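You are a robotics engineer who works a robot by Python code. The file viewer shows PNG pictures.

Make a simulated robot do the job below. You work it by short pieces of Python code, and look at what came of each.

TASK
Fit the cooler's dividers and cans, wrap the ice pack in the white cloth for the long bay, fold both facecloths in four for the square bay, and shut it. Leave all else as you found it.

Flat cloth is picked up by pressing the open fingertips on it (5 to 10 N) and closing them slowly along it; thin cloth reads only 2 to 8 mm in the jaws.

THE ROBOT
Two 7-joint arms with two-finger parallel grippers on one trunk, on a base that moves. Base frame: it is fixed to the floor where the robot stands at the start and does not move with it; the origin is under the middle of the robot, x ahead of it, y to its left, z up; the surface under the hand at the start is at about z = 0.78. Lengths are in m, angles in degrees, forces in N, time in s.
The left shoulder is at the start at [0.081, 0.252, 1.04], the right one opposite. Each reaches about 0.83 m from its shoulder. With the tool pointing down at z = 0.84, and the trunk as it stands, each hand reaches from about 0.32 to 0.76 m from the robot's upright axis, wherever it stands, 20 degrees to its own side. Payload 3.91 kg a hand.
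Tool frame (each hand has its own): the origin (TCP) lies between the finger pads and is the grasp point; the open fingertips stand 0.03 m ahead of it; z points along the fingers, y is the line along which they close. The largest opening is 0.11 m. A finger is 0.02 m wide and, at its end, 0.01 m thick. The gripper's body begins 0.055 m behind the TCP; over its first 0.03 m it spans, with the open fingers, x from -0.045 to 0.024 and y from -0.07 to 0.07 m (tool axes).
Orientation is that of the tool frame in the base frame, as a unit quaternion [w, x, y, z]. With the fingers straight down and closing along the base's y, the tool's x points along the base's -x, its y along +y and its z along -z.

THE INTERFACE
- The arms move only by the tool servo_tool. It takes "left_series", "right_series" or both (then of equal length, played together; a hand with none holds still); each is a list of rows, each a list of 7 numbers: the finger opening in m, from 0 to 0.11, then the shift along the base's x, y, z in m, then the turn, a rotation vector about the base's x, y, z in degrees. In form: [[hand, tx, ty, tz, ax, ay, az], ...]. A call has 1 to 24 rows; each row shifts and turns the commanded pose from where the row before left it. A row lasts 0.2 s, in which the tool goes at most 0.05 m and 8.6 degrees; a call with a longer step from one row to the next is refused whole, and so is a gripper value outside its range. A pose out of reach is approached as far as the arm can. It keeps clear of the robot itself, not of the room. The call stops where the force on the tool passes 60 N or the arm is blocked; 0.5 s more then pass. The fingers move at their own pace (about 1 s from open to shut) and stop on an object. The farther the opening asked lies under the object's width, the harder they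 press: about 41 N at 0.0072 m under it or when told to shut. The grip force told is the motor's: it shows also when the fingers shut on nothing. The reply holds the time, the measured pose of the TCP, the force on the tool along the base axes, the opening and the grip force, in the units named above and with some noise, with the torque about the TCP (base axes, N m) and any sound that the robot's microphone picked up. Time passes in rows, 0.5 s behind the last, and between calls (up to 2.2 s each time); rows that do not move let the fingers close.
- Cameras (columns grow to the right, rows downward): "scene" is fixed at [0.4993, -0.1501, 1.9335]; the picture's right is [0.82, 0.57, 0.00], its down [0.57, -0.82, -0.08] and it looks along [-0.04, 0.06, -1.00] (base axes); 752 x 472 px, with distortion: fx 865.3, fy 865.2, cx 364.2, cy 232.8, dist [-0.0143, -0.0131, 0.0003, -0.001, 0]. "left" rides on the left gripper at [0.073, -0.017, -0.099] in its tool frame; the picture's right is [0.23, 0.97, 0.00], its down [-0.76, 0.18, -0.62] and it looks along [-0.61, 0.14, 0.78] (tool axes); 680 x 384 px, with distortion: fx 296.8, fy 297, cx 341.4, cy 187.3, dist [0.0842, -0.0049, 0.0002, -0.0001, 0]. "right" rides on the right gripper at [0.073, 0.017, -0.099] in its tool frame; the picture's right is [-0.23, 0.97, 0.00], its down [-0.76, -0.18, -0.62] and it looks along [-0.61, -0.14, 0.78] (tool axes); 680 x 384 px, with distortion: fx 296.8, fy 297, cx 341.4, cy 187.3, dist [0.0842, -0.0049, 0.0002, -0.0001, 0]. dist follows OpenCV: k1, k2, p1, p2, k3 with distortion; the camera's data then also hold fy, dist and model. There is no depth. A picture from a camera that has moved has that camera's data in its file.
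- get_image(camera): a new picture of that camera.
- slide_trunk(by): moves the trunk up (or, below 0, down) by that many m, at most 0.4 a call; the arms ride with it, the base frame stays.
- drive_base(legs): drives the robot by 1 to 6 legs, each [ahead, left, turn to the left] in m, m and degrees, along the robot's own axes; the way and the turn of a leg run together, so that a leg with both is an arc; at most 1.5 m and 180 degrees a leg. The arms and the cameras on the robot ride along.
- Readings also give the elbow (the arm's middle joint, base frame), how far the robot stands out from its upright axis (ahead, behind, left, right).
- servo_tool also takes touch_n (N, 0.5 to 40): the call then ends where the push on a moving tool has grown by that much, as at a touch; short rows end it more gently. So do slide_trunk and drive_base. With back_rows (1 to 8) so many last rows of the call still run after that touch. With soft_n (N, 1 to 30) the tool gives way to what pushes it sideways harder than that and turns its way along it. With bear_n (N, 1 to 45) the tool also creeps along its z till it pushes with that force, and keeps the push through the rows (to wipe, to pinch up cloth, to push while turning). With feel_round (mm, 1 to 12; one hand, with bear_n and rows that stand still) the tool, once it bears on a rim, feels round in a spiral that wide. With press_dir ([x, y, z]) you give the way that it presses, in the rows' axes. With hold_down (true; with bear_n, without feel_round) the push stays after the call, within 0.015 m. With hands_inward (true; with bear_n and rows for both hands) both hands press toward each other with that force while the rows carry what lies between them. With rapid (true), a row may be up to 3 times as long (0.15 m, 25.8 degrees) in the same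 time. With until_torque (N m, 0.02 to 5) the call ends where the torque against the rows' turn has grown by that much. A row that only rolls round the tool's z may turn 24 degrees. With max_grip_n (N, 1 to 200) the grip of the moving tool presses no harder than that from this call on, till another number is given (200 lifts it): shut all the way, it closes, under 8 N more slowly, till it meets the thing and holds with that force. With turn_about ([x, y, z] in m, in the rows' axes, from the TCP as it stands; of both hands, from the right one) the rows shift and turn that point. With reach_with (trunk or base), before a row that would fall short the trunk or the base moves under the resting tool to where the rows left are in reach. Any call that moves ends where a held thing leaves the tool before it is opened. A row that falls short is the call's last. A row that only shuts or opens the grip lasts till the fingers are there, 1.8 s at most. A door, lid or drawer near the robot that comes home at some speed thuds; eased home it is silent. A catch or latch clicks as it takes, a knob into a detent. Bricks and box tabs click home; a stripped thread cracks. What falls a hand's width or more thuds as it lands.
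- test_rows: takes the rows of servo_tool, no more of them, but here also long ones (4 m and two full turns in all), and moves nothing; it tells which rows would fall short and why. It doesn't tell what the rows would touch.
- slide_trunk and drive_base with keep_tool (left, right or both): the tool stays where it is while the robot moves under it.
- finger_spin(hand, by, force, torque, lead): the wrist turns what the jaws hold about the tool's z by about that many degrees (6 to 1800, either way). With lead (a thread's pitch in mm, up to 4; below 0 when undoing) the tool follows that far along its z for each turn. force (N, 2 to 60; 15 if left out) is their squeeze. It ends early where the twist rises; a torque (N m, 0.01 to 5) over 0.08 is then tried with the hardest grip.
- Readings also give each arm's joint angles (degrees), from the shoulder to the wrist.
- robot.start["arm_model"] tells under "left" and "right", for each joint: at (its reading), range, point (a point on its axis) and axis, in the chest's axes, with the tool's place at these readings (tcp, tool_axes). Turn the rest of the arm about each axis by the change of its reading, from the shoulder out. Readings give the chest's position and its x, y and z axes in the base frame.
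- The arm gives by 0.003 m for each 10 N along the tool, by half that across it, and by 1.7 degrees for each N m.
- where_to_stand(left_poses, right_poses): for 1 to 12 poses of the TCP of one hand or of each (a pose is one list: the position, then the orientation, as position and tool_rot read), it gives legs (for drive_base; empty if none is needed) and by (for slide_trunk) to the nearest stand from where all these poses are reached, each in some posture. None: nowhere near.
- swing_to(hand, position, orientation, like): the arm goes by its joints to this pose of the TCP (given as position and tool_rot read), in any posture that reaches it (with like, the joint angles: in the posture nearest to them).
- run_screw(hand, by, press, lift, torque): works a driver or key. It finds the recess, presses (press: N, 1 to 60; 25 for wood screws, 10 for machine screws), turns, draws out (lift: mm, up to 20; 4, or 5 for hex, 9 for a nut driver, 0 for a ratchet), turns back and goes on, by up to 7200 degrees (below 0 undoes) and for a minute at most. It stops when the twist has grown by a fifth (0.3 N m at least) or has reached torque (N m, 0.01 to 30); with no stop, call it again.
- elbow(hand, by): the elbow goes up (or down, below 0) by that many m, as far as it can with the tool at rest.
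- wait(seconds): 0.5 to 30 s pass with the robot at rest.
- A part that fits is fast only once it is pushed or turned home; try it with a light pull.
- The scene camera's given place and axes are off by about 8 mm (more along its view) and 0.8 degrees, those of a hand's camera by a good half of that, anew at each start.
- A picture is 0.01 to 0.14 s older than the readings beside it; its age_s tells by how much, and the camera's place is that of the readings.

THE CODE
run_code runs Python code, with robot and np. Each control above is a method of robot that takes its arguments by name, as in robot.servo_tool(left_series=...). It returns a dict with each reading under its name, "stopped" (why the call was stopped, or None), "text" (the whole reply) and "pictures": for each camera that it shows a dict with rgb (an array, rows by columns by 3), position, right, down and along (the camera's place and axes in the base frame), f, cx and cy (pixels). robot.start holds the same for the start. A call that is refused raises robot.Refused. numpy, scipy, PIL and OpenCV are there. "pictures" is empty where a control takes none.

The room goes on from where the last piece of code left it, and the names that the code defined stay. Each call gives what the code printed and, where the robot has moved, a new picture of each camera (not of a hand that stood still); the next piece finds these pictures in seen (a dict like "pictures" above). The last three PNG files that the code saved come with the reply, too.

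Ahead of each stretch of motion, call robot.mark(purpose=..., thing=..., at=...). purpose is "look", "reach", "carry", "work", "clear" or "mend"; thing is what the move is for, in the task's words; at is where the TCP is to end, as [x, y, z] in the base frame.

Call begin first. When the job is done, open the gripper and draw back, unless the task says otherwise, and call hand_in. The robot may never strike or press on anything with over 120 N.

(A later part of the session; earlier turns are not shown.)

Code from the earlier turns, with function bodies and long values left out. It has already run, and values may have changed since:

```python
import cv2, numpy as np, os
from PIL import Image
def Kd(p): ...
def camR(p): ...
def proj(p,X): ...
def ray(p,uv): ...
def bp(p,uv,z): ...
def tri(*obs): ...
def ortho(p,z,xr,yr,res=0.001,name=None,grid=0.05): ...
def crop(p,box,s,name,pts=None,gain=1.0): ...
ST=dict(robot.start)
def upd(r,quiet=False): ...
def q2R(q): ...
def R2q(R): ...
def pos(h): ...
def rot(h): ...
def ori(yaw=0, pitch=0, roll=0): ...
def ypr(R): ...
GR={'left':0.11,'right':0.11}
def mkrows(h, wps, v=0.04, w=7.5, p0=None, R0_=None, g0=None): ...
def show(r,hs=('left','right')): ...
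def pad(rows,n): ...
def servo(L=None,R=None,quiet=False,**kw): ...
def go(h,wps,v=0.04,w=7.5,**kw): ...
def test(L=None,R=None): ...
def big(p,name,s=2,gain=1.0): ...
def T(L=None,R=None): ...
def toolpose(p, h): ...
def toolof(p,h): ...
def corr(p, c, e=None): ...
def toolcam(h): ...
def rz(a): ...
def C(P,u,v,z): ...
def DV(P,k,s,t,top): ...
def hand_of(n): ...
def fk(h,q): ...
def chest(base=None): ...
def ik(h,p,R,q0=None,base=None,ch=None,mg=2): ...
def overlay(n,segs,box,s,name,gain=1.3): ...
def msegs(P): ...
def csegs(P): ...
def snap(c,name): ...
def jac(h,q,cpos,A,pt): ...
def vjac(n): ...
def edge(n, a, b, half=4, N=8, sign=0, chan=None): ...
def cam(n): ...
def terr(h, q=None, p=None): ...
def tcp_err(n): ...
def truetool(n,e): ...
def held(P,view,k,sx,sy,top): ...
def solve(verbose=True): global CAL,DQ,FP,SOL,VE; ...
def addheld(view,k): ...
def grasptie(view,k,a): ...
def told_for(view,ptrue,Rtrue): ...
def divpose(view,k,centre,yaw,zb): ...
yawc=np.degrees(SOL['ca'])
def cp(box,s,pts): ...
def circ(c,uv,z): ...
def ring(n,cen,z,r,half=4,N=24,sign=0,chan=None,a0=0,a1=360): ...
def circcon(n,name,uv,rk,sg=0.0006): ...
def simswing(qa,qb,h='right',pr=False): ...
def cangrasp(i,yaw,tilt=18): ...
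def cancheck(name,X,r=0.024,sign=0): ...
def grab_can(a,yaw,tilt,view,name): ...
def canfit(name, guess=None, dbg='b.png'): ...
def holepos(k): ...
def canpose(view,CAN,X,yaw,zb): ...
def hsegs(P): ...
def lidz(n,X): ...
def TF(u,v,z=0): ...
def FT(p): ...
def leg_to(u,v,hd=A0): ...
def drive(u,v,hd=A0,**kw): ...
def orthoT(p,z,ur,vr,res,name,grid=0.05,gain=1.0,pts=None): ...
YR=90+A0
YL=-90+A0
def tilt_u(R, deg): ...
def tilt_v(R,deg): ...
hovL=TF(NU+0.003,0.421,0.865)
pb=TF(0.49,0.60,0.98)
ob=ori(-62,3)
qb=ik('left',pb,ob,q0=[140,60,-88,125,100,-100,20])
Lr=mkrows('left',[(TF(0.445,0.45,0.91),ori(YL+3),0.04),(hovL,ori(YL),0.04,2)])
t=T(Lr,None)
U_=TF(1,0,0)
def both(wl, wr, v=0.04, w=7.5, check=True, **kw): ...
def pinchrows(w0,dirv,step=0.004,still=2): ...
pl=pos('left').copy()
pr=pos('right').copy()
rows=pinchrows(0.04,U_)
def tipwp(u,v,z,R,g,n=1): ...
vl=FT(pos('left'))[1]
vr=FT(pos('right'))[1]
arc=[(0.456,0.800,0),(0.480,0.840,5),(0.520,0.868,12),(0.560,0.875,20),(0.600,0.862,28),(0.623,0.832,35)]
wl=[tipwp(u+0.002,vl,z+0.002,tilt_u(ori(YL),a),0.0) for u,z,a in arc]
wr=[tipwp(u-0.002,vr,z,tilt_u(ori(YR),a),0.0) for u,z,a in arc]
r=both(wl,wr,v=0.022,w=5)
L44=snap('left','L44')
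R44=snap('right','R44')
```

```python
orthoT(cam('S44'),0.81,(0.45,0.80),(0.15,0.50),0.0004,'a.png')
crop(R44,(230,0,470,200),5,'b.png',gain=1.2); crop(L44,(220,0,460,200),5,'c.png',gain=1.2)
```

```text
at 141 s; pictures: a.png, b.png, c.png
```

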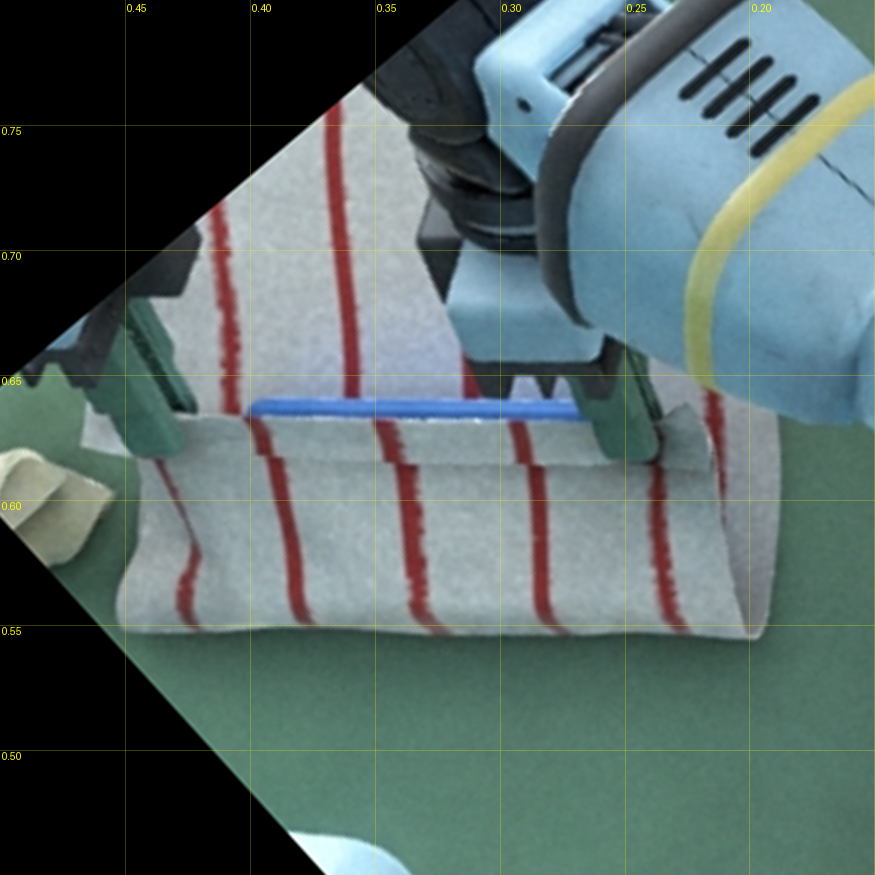

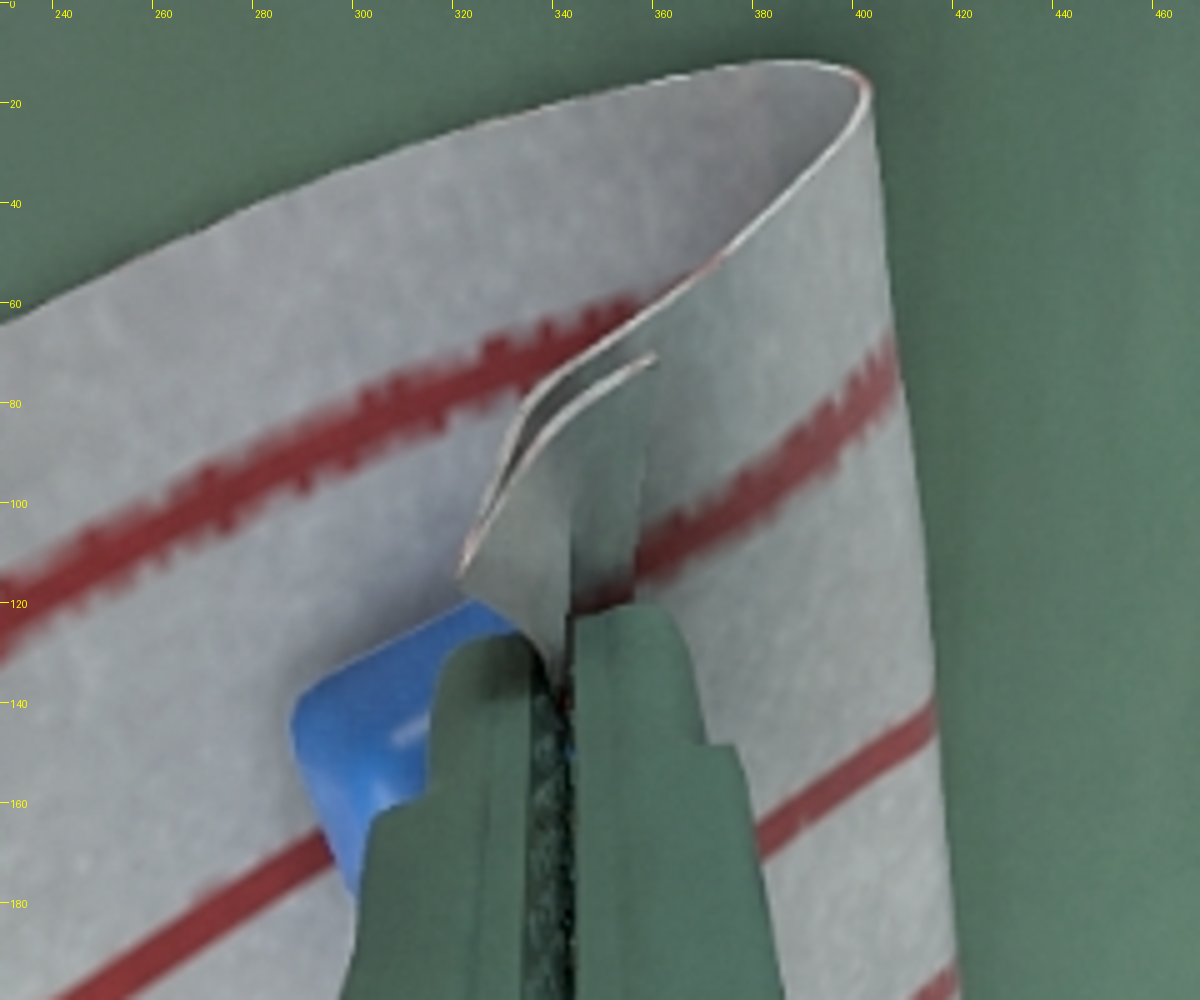

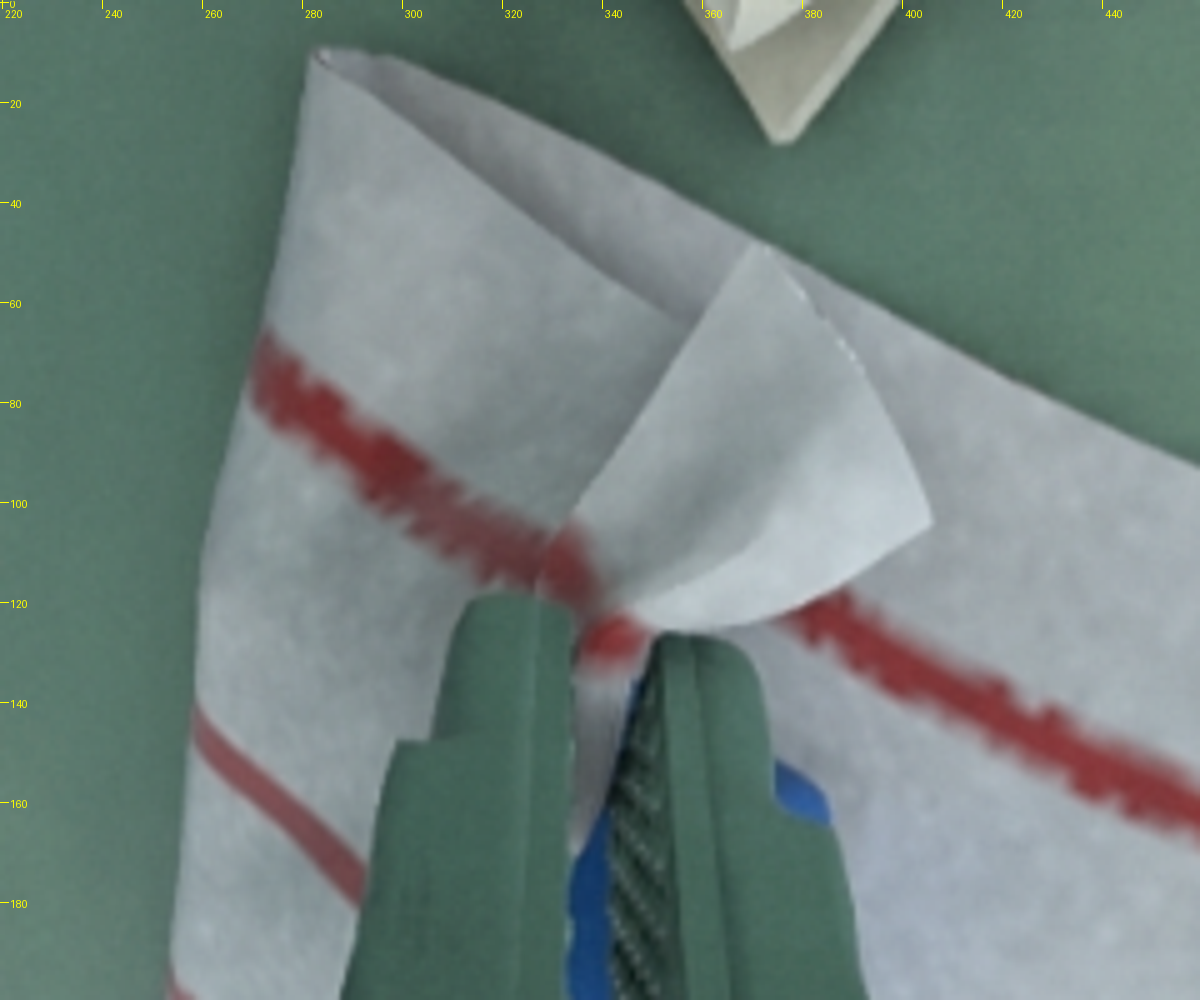

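```python
vl-=0.001; vr+=0.001
wl=[tipwp(0.642,vl,0.819,tilt_u(ori(YL),35),0.0,2),tipwp(0.642,vl,0.819,tilt_u(ori(YL),35),0.022,2)]; wr=[tipwp(0.638,vr,0.817,tilt_u(ori(YR),35),0.0,2),tipwp(0.638,vr,0.817,tilt_u(ori(YR),35),0.022,2)]
both(wl,wr,v=0.02,quiet=True)
hovL=TF(0.758,0.419,0.865); hovR=TF(0.751,0.241,0.865)
robot.mark(purpose='reach',thing='white cloth',at=hovR.tolist())
both([tipwp(0.675,vl,0.845,tilt_u(ori(YL),30),0.03,2),(hovL,ori(YL),0.04)],[tipwp(0.671,vr,0.845,tilt_u(ori(YR),30),0.03,2),(hovR,ori(YR),0.04)])
L45=snap('left','L45'); R45=snap('right','R45'); S45=snap('scene','S45')
orthoT(cam('L45'),0.782,(0.50,0.84),(0.16,0.50),0.0005,'a.png',pts=[FT(pos('left')),FT(pos('right'))]); orthoT(cam('R45'),0.782,(0.50,0.84),(0.16,0.50),0.0005,'b.png',pts=[FT(pos('left')),FT(pos('right'))])
orthoT(cam('S45'),0.81,(0.45,0.80),(0.15,0.50),0.0004,'c.png')
```

```text
t 144.8 stopped: None
  left [0.8026 0.3269 0.864 ] ypr [-97.2   0.1   0.1] F [0.3, -0.2, -0.2] T [0.03, 0.04, 0.0] w 0.0396 gf 0.1 
    q [128.1, 16.0, -95.6, 68.3, 95.7, -87.5, -38.5] elb [0.6171, 0.5739, 1.0641]
  right [0.774  0.1509 0.8656] ypr [83.   0.1 -0.1] F [0.1, 0.3, 0.2] T [-0.04, 0.01, 0.0] w 0.0405 gf 0.1 
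    q [128.3, 16.3, -95.4, 70.3, 95.6, -87.7, -36.1] elb [0.5419, -0.0529, 1.065]
   left joints allow a turn about the tool's z of [130.0, -210.0]
   right joints allow a turn about the tool's z of [210.0, -130.0]
at 145 s; pictures: scene, right, left, a.png, b.png, c.png
```

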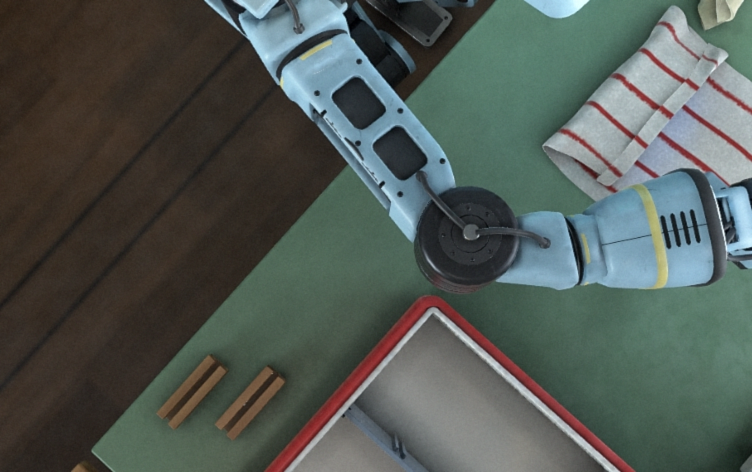

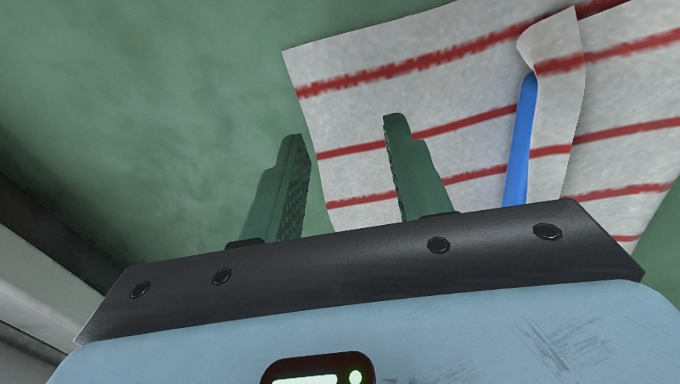

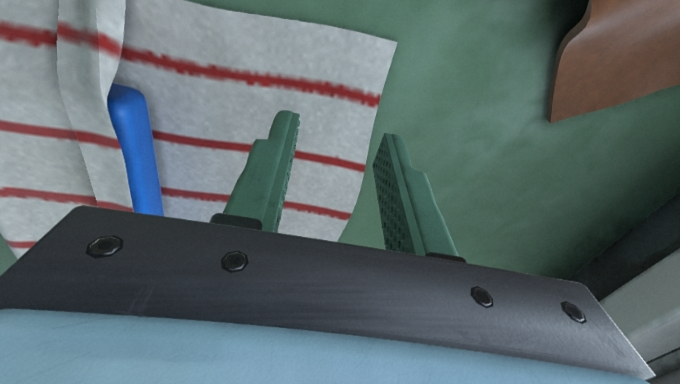

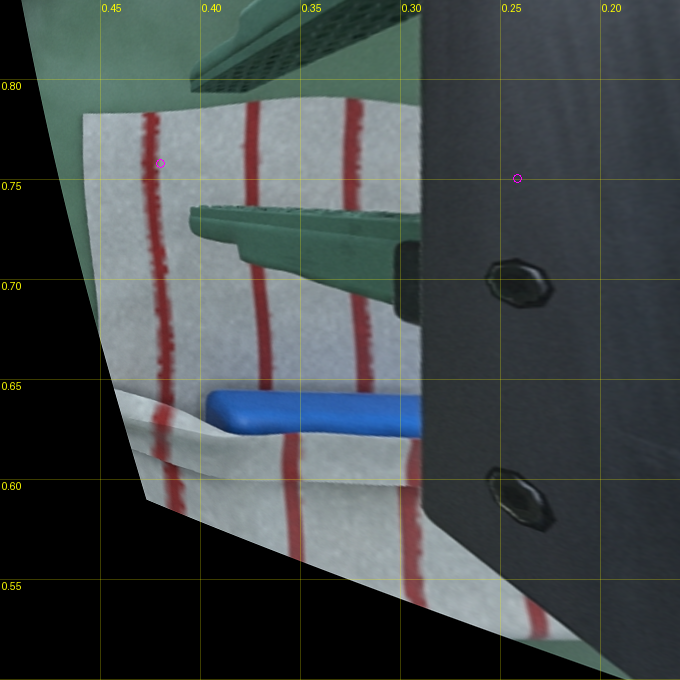

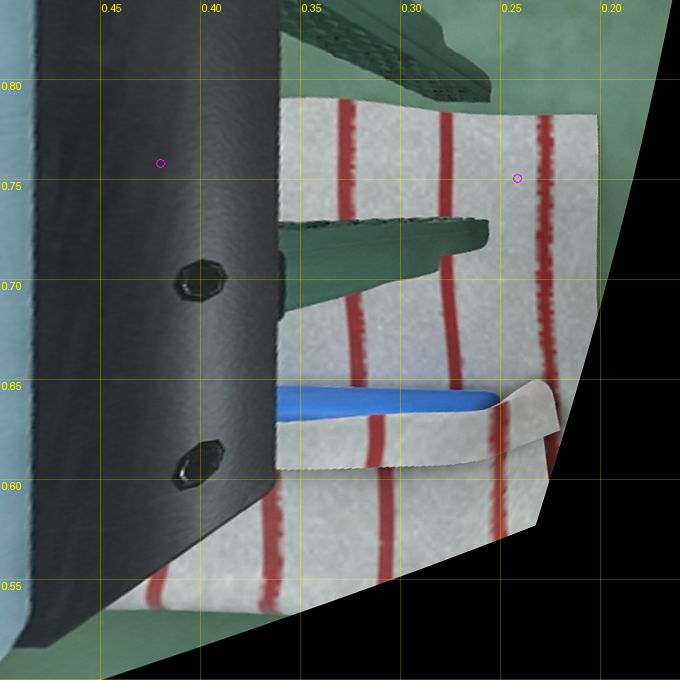

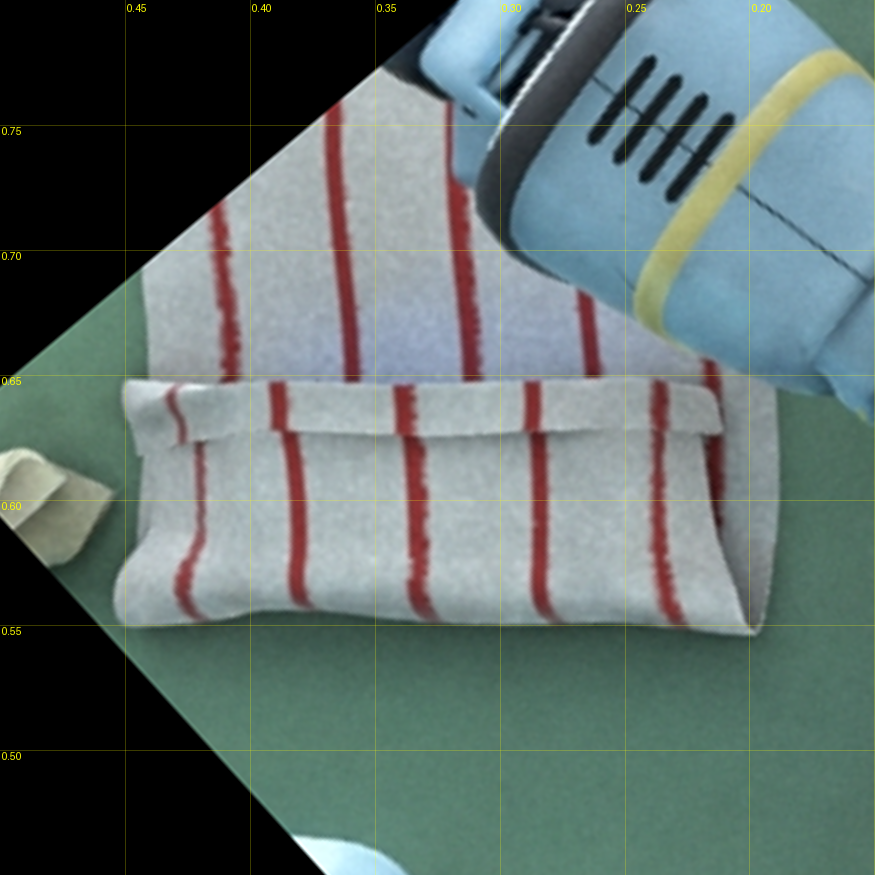

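```python
pl=TF(0.764,0.418,0.8155)-terr('left')[:3]*[1,1,0]; pr=TF(0.7635,0.243,0.814)-terr('right')[:3]*[1,1,0]
robot.mark(purpose='reach',thing='white cloth',at=pr.tolist())
both([(pl+[0,0,0.012],ori(YL),0.03,1),(pl,None,0.03,1)],[(pr+[0,0,0.012],ori(YR),0.03,1),(pr,None,0.03,1)],v=0.045)
robot.mark(purpose='work',thing='white cloth',at=(pr-0.013*U_-[0,0,0.004]).tolist())
rows=pinchrows(0.03,-U_,0.0045,3)
r=servo(rows,rows,bear_n=7)
L46=snap('left','L46'); R46=snap('right','R46'); crop(R46,(230,0,470,200),4,'b.png',gain=1.2); crop(L46,(220,0,460,200),4,'c.png',gain=1.2)
```

```text
t 146.3 stopped: None
  left [0.8081 0.3222 0.8168] ypr [-96.3  -0.1  -0.1] F [0.0, -0.2, -0.1] T [0.03, 0.0, 0.0] w 0.0297 gf 0.0 
    q [123.8, 14.1, -96.9, 65.0, 93.2, -84.1, -38.9] elb [0.6191, 0.5631, 1.0381]
  right [0.7858 0.1542 0.8136] ypr [83.   0.1 -0.1] F [0.0, 0.3, 0.2] T [-0.06, -0.01, -0.01] w 0.0306 gf 0.1 
    q [124.3, 13.9, -98.2, 65.7, 93.9, -82.8, -38.2] elb [0.5481, -0.0401, 1.039]
   left joints allow a turn about the tool's z of [130.0, -210.0]
   right joints allow a turn about the tool's z of [210.0, -130.0]
t 148.4 stopped: None
  left [0.7946 0.3237 0.8142] ypr [-96.3   0.1   0.7] F [1.5, -0.8, 7.0] T [0.02, -0.07, 0.0] w 0.0024 gf 7.1 
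    q [123.6, 16.3, -96.8, 70.5, 91.9, -83.2, -35.4] elb [0.6183, 0.576, 1.0359]
  right [0.7727 0.1569 0.8091] ypr [83.4  0.1 -0.6] F [1.6, 0.6, 5.3] T [-0.03, -0.03, 0.01] w 0.0024 gf 6.4 
    q [123.9, 15.5, -98.2, 70.3, 92.7, -82.1, -35.5] elb [0.5451, -0.049, 1.037]
   left joints allow a turn about the tool's z of [130.0, -210.0]
   right joints allow a turn about the tool's z of [210.0, -130.0]
at 148 s; pictures: scene, right, left, b.png, c.png
```

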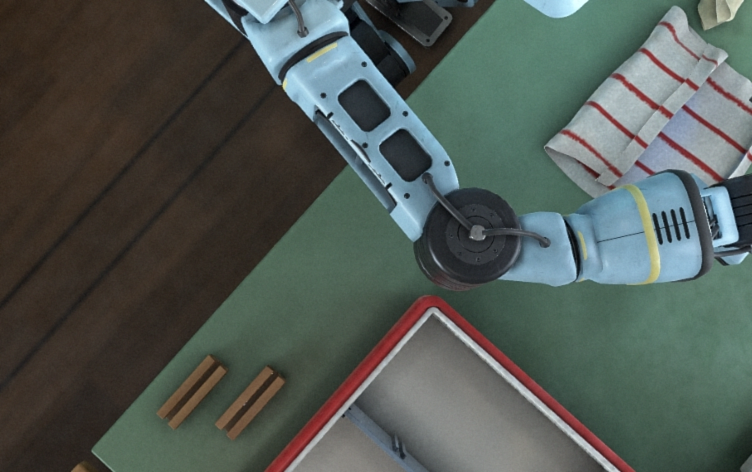

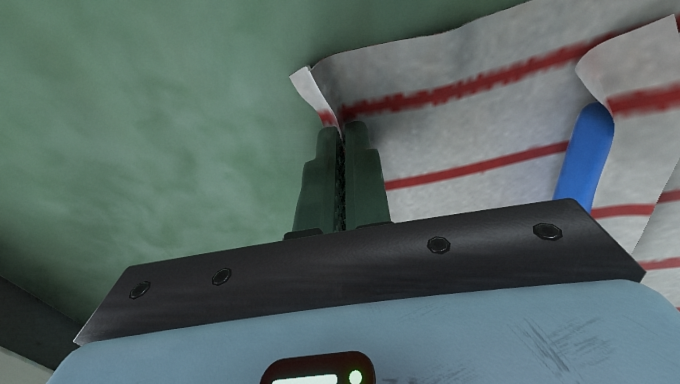

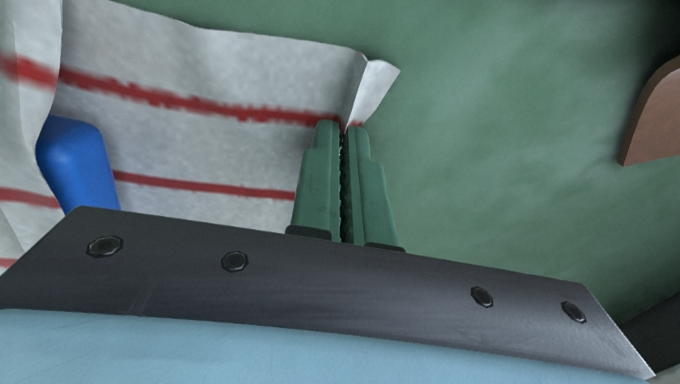

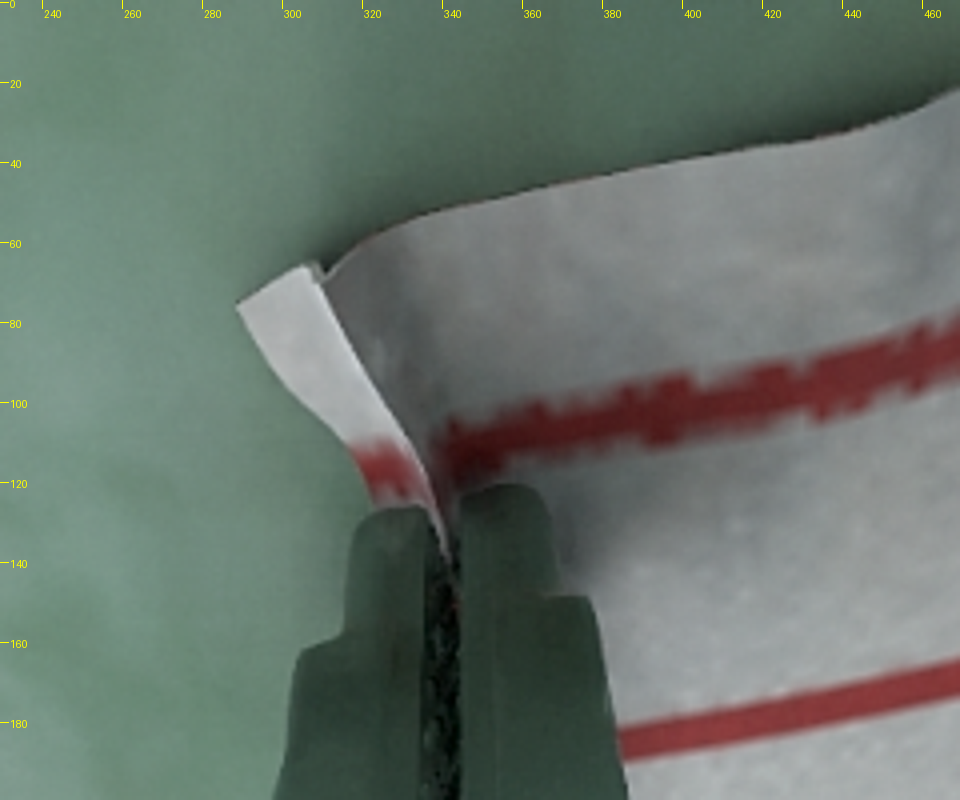

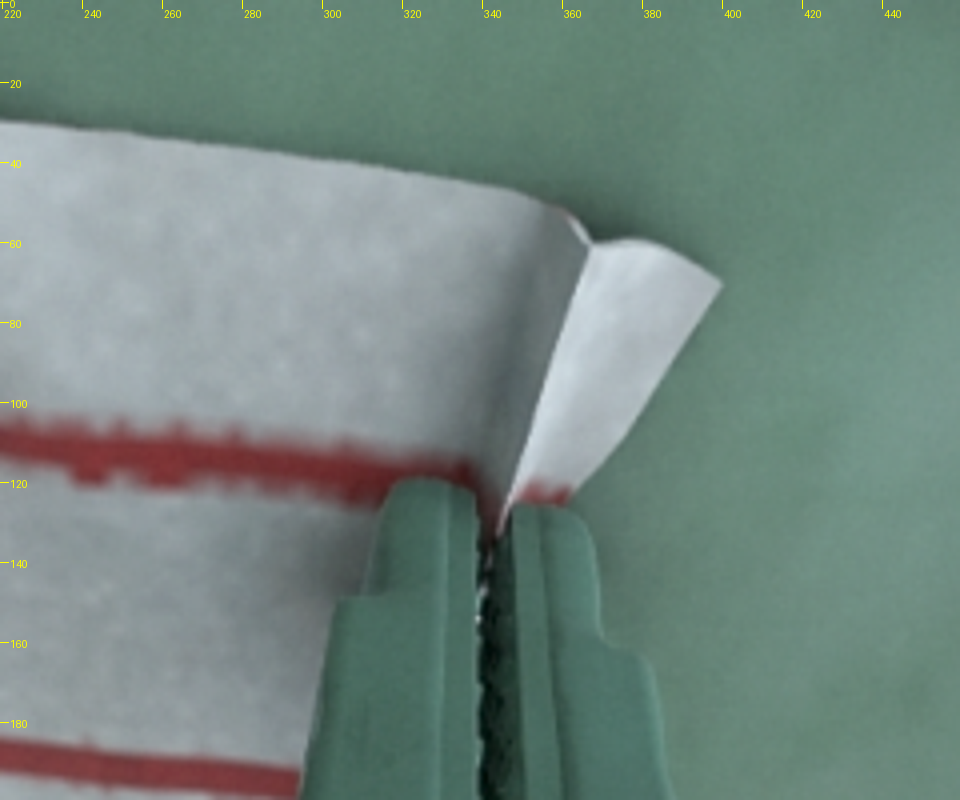

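```python
fl=FT(pos('left')); fr=FT(pos('right')); print(fl,fr); vl=fl[1]-0.0015; vr=fr[1]+0.0015
arc=[(0.747,0.800,0),(0.725,0.845,-5),(0.685,0.876,-11),(0.642,0.886,-17),(0.598,0.868,-23),(0.571,0.836,-28),(0.562,0.822,-30)]
wl=[tipwp(u+0.001,vl,z+0.003,tilt_u(ori(YL),a),0.0) for u,z,a in arc]; wr=[tipwp(u-0.002,vr,z-0.001,tilt_u(ori(YR),a),0.0) for u,z,a in arc]
robot.mark(purpose='work',thing='white cloth',at=wr[-1][0].tolist())
r=both(wl,wr,v=0.024,w=5)
L47=snap('left','L47'); R47=snap('right','R47'); S47=snap('scene','S47')
orthoT(cam('S47'),0.81,(0.45,0.80),(0.15,0.50),0.0004,'a.png')
```

```text
[0.75068303 0.41550673 0.8142    ] [0.74868687 0.24728703 0.8091    ]
t 151.9 stopped: None
  left [0.5919 0.3468 0.8462] ypr [-96.8  -0.2  29.3] F [0.4, 0.1, -0.5] T [-0.02, 0.02, -0.02] w 0.0024 gf 6.4 
    q [131.5, 27.2, -103.9, 137.1, 60.0, -88.7, 22.5] elb [0.604, 0.64, 1.0779]
  right [0.5696 0.1819 0.8429] ypr [ 82.8   0.  -29.4] F [0.3, -0.1, -0.3] T [0.01, 0.02, 0.03] w 0.0024 gf 6.2 
    q [132.2, 25.5, -105.1, 136.9, 59.9, -88.2, 24.7] elb [0.52, -0.1031, 1.0809]
   left joints allow a turn about the tool's z of [210.0, -170.0]
   right joints allow a turn about the tool's z of [160.0, -210.0]
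at 152 s; pictures: scene, right, left, a.png
```

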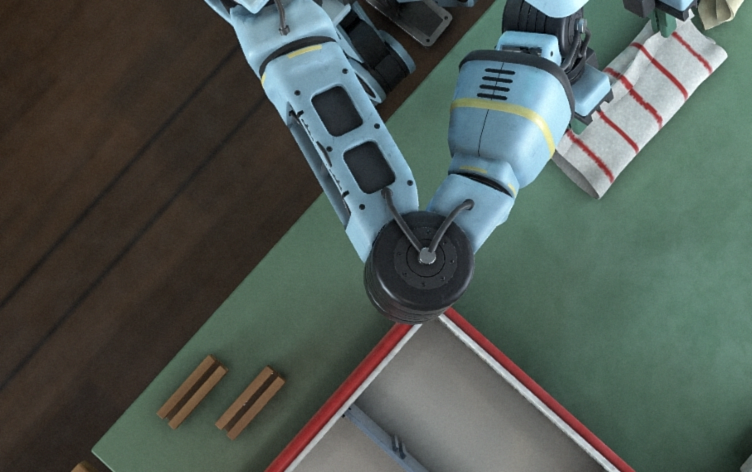

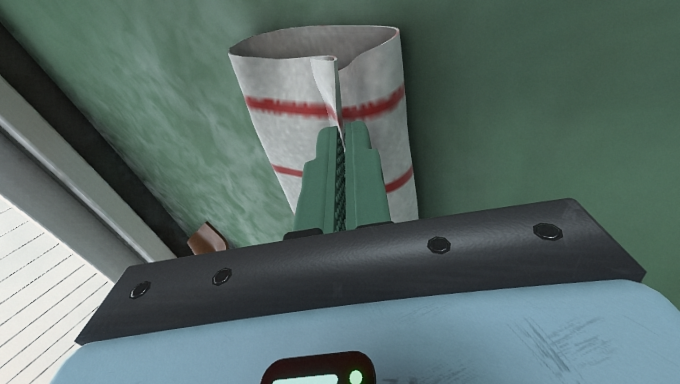

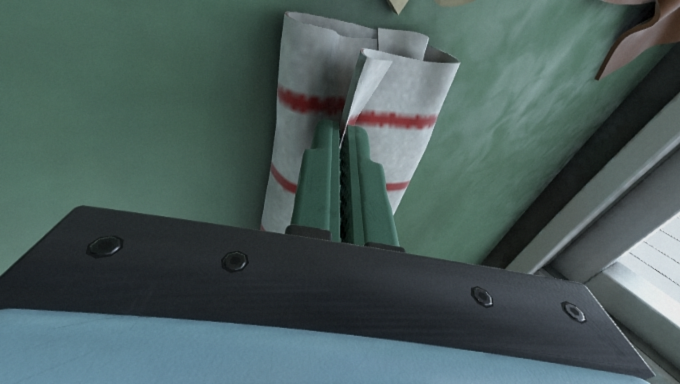

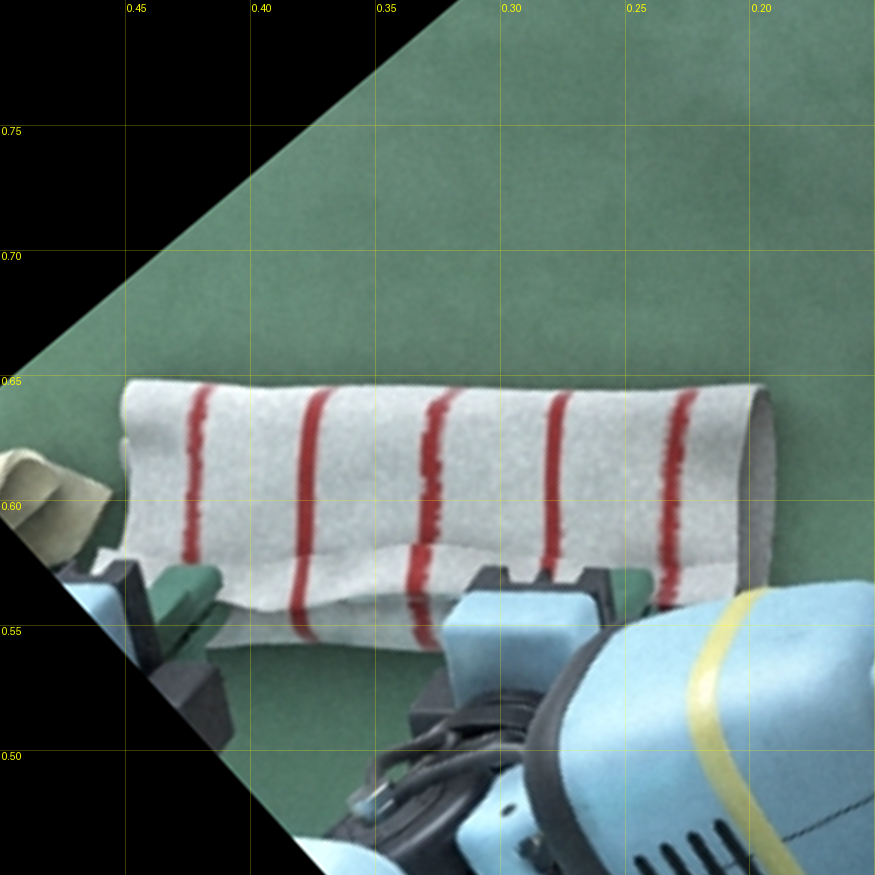

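```python
wl=[tipwp(0.557,vl,0.822,tilt_u(ori(YL),-30),0.0,1),tipwp(0.557,vl,0.822,tilt_u(ori(YL),-30),0.02,2),tipwp(0.535,vl,0.865,tilt_u(ori(YL),-22),0.03,2)]
wr=[tipwp(0.554,vr,0.819,tilt_u(ori(YR),-30),0.0,1),tipwp(0.554,vr,0.819,tilt_u(ori(YR),-30),0.02,2),tipwp(0.535,vr,0.862,tilt_u(ori(YR),-22),0.03,2)]
robot.mark(purpose='clear',thing='white cloth',at=wr[-1][0].tolist())
both(wl,wr,v=0.03)
hov=TF(0.594,0.327,0.895)
Rr=mkrows('right',[(TF(0.56,0.255,0.905),tilt_u(ori(YR),-8),0.11,3),(hov,ori(YR),0.11,4)])
for pL,oL in[(TF(0.56,0.62,1.16),ori(-38,48,0)),(TF(0.56,0.64,1.14),ori(-35,45,0))]:
    Lr=mkrows('left',[(TF(0.52,0.52,0.99),ori(-75,12,10),0.08),(pL,oL,0.11)],v=0.048,w=8.4); t=T(Lr,Rr); print(len(Lr),t)
    if 'every' in t: break
if 'every' in t:
    robot.mark(purpose='reach',thing='wrapped ice pack',at=hov.tolist())
    servo(Lr,Rr); L48=snap('left','L48'); R48=snap('right','R48'); S48=snap('scene','S48')
    Image.fromarray((255*(L48['rgb']/255.)**(1/1.3)).astype(np.uint8)).resize((1360,768),Image.BICUBIC).rotate(180).save('a.png')
    orthoT(cam('R48'),0.80,(0.48,0.72),(0.18,0.48),0.0004,'b.png',pts=[FT(pos('right'))],grid=0.02)
```

```text
t 153.7 stopped: None
  left [0.5701 0.3489 0.8937] ypr [-96.9  -0.1  22.1] F [0.3, -0.4, -0.2] T [0.05, 0.03, 0.01] w 0.0303 gf 0.0 
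    q [136.3, 28.7, -94.7, 137.4, 77.6, -90.0, 18.9] elb [0.5982, 0.648, 1.103]
  right [0.5502 0.1853 0.8907] ypr [ 83.3  -0.1 -22.1] F [0.4, 0.2, 0.1] T [-0.05, 0.04, -0.01] w 0.0306 gf 0.1 
    q [138.0, 27.1, -96.8, 136.7, 77.8, -88.1, 20.2] elb [0.51, -0.1102, 1.1121]
   left joints allow a turn about the tool's z of [190.0, -160.0]
   right joints allow a turn about the tool's z of [160.0, -190.0]
10 every row is in reach
t 156.3 stopped: None
  left [0.6295 0.5499 1.1592] ypr [-37.6  47.9  -0.4] F [0.2, 0.0, -0.1] T [-0.01, 0.02, -0.02] w 0.1101 gf 0.1 
    q [151.2, 76.5, -67.0, 124.5, 106.7, -81.6, 25.5] elb [0.409, 0.855, 1.0969]
  right [0.6284 0.2541 0.895 ] ypr [83.4  0.  -0.2] F [0.0, 0.1, 0.0] T [-0.02, -0.01, 0.0] w 0.1101 gf 0.1 
    q [133.3, 14.5, -93.0, 101.0, 99.0, -87.7, -4.0] elb [0.542, -0.042, 1.093]
   left joints allow a turn about the tool's z of [200.0, -140.0]
   right joints allow a turn about the tool's z of [180.0, -160.0]
at 156 s; pictures: scene, right, left, a.png, b.png
```

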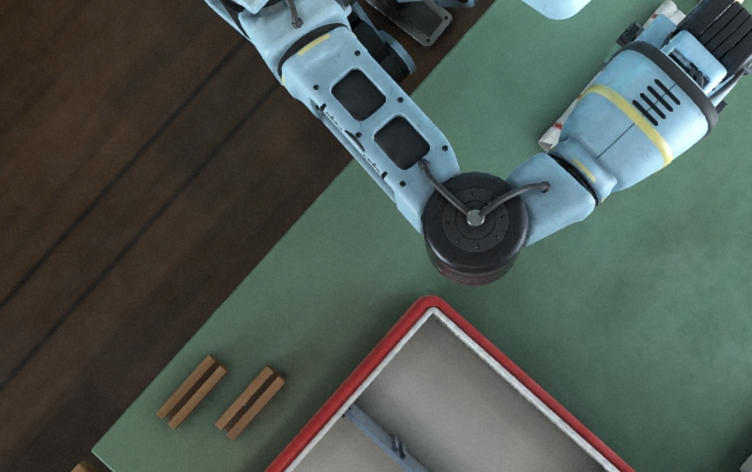

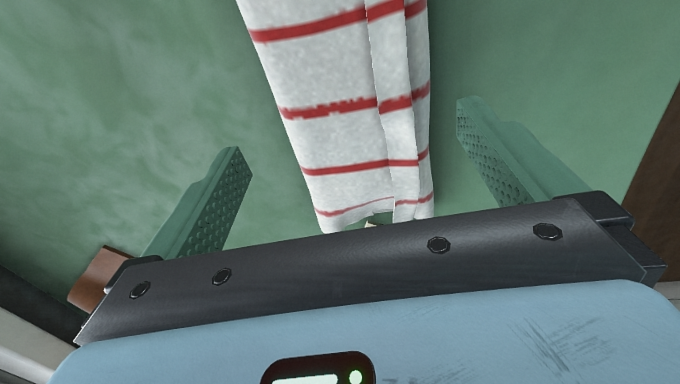

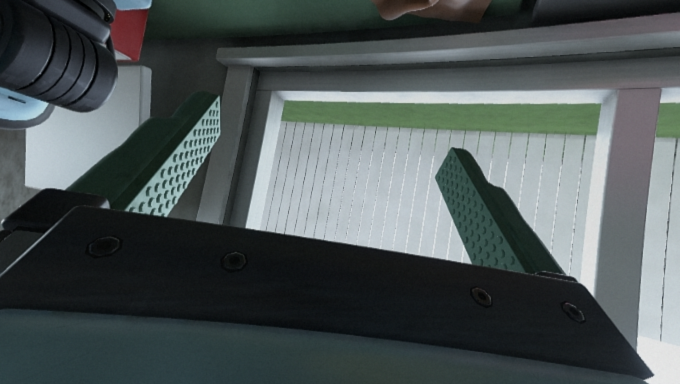

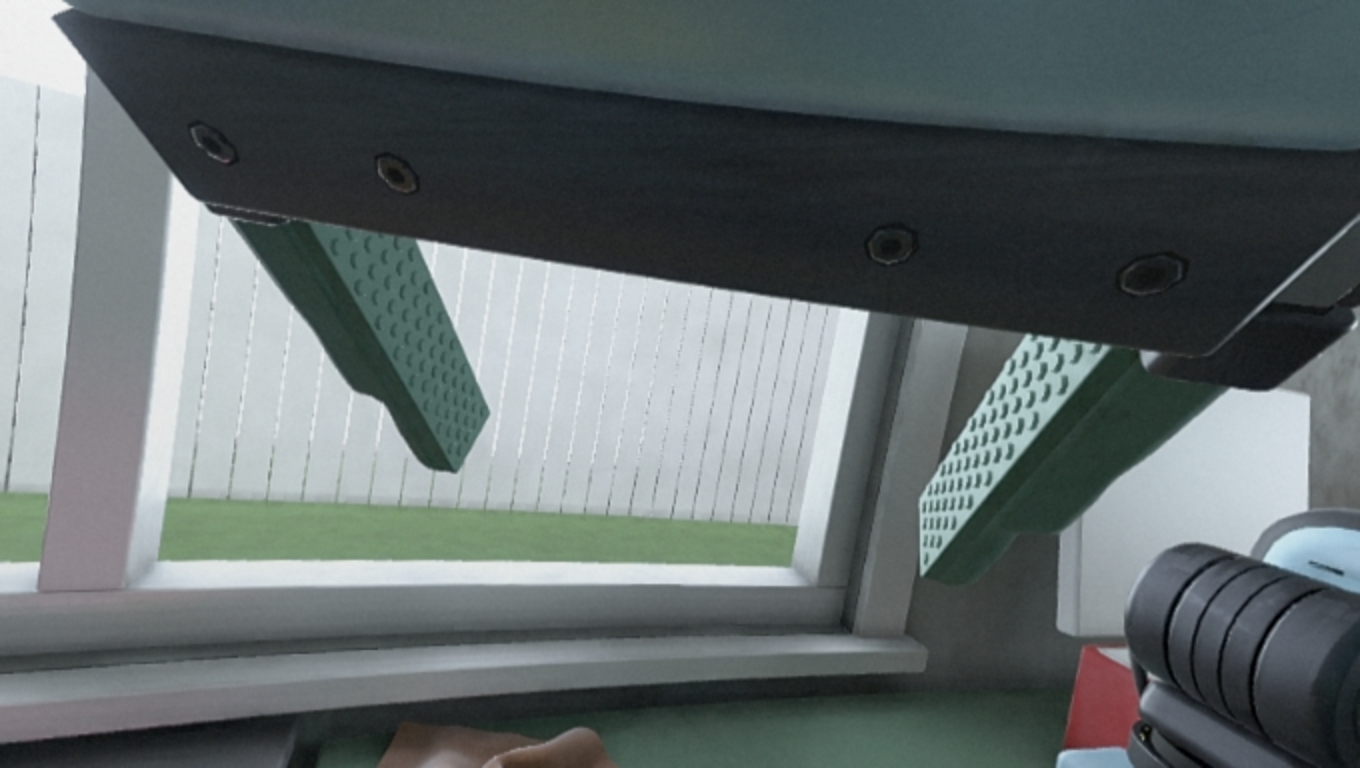

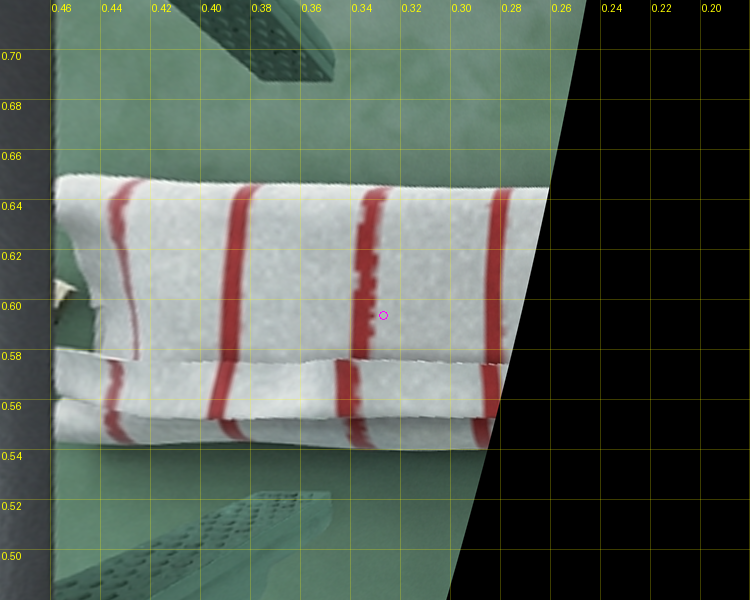

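```python
e=terr('right')[:3]
g=TF(0.5935,0.329,0.818)-e*[1,1,0]
robot.mark(purpose='reach',thing='wrapped ice pack',at=g.tolist())
go('right',[(g+[0,0,0.04],ori(YR),0.11,1),(g,None,0.11,3)])
d=0.002*U_
servo(R=[[0.102,d[0],d[1],0,0,0,0],[0.094,d[0],d[1],0,0,0,0],[0.086,d[0],d[1],0,0,0,0],[0.0,0,0,0,0,0,0]],max_grip_n=35)
R49=snap('right','R49'); PICK=pos('right')
if 0.08<ST['right_grip_width']<0.1:
    robot.mark(purpose='carry',thing='wrapped ice pack',at=(PICK+[0,0,0.08]).tolist())
    go('right',[(PICK+[0,0,0.025],None,0.0,2),(PICK+[0.0,-0.02,0.09],None,0.0,3)])
    R50=snap('right','R50')
```

```text
t 157.6 stopped: None
  right [0.6254 0.259  0.818 ] ypr [83.4 -0.   0. ] F [0.2, 0.3, 0.2] T [-0.04, 0.02, 0.0] w 0.1101 gf 0.1 
    q [126.4, 13.3, -98.7, 101.3, 91.1, -81.5, -2.4] elb [0.548, -0.036, 1.0531]
   right joints allow a turn about the tool's z of [170.0, -170.0]
t 158.9 stopped: None
  right [0.631  0.2581 0.8184] ypr [83.4 -0.   0.2] F [-0.8, 0.1, 0.1] T [-0.06, 0.0, 0.01] w 0.0873 gf 33.5 
    q [126.2, 13.2, -98.6, 100.1, 91.3, -81.7, -3.5] elb [0.548, -0.0361, 1.052]
   right joints allow a turn about the tool's z of [190.0, -160.0]
t 160.4 stopped: None
  right [0.6311 0.2382 0.9081] ypr [83.4 -0.   0. ] F [0.4, 0.2, -3.8] T [-0.03, 0.03, 0.01] w 0.0873 gf 32.1 
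    q [134.4, 16.9, -92.1, 101.7, 100.3, -89.0, -5.6] elb [0.5369, -0.056, 1.0979]
   right joints allow a turn about the tool's z of [200.0, -160.0]
at 161 s; pictures: scene, right
```

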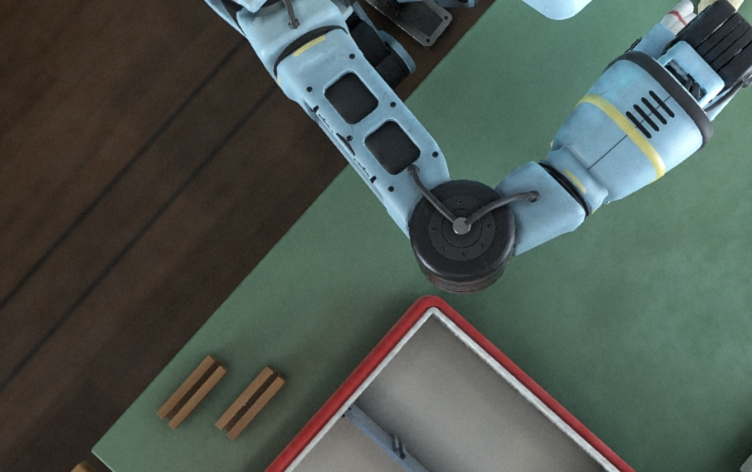

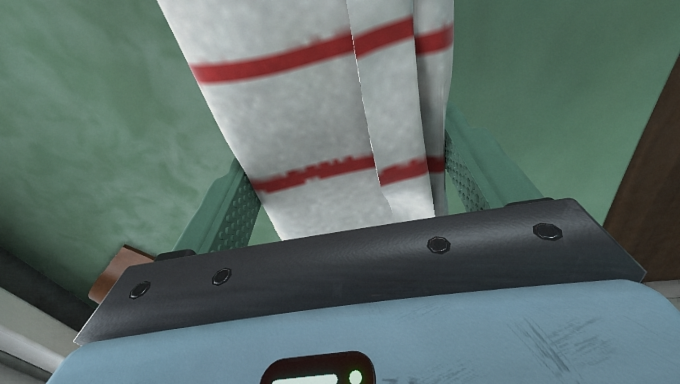

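```python
vb=(SOL['gv']+SOL['th']/2+SOL['W'])/2
cb=C(SOL,0.150,vb,1.0); print(cb,vb)
qb=ik('right',cb,ori(yawc)); e=terr('right',qb[0])[:3]; print(qb,e)
cb=cb-e*[1,1,0]
Rr=mkrows('right',[(TF(0.63,0.20,0.985),ori(62),0.0),(cb,ori(yawc+0.4),0.0)],v=0.035,w=6.5); t=T(None,Rr+[[0,0,0,-0.17,0,0,0]]); print(len(Rr),t)
if 'every' in t:
    robot.mark(purpose='carry',thing='wrapped ice pack',at=[cb[0],cb[1],0.835])
    servo(R=Rr); R51=snap('right','R51'); S51=snap('scene','S51'); L51=snap('left','L51')
    overlay('R51',csegs(SOL)+[(C(SOL,0,SOL['gv']+0.0027,0.897),C(SOL,0.3,SOL['gv']+0.0027,0.897))],(100,0,620,260),2.8,'a.png')
    orthoT(cam('S51'),0.92,(0.5,0.92),(-0.28,0.02),0.0004,'b.png',pts=[FT(pos('right'))],grid=0.02)
```

```text
[ 0.70695702 -0.2203208   1.        ] 0.32191503872007665
(array([ 143.7,   52.7,  -96.3,   65.1,   96.9, -103.9,   12.6]), 0.0, 0.0, array([ 0.408, -0.221,  1.112])) [-0.0015203  -0.00319331  0.00168243]
15 every row is in reach
t 164.1 stopped: None
  right [ 0.7091 -0.2181  0.9998] ypr [-6.5 -0.   0.2] F [-0.1, 0.4, -3.8] T [-0.08, -0.02, 0.0] w 0.0873 gf 32.8 
    q [144.4, 52.2, -97.8, 64.7, 97.9, -103.2, 12.3] elb [0.4091, -0.219, 1.1161]
   right joints allow a turn about the tool's z of [160.0, -180.0]
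at 164 s; pictures: scene, right, a.png, b.png
```

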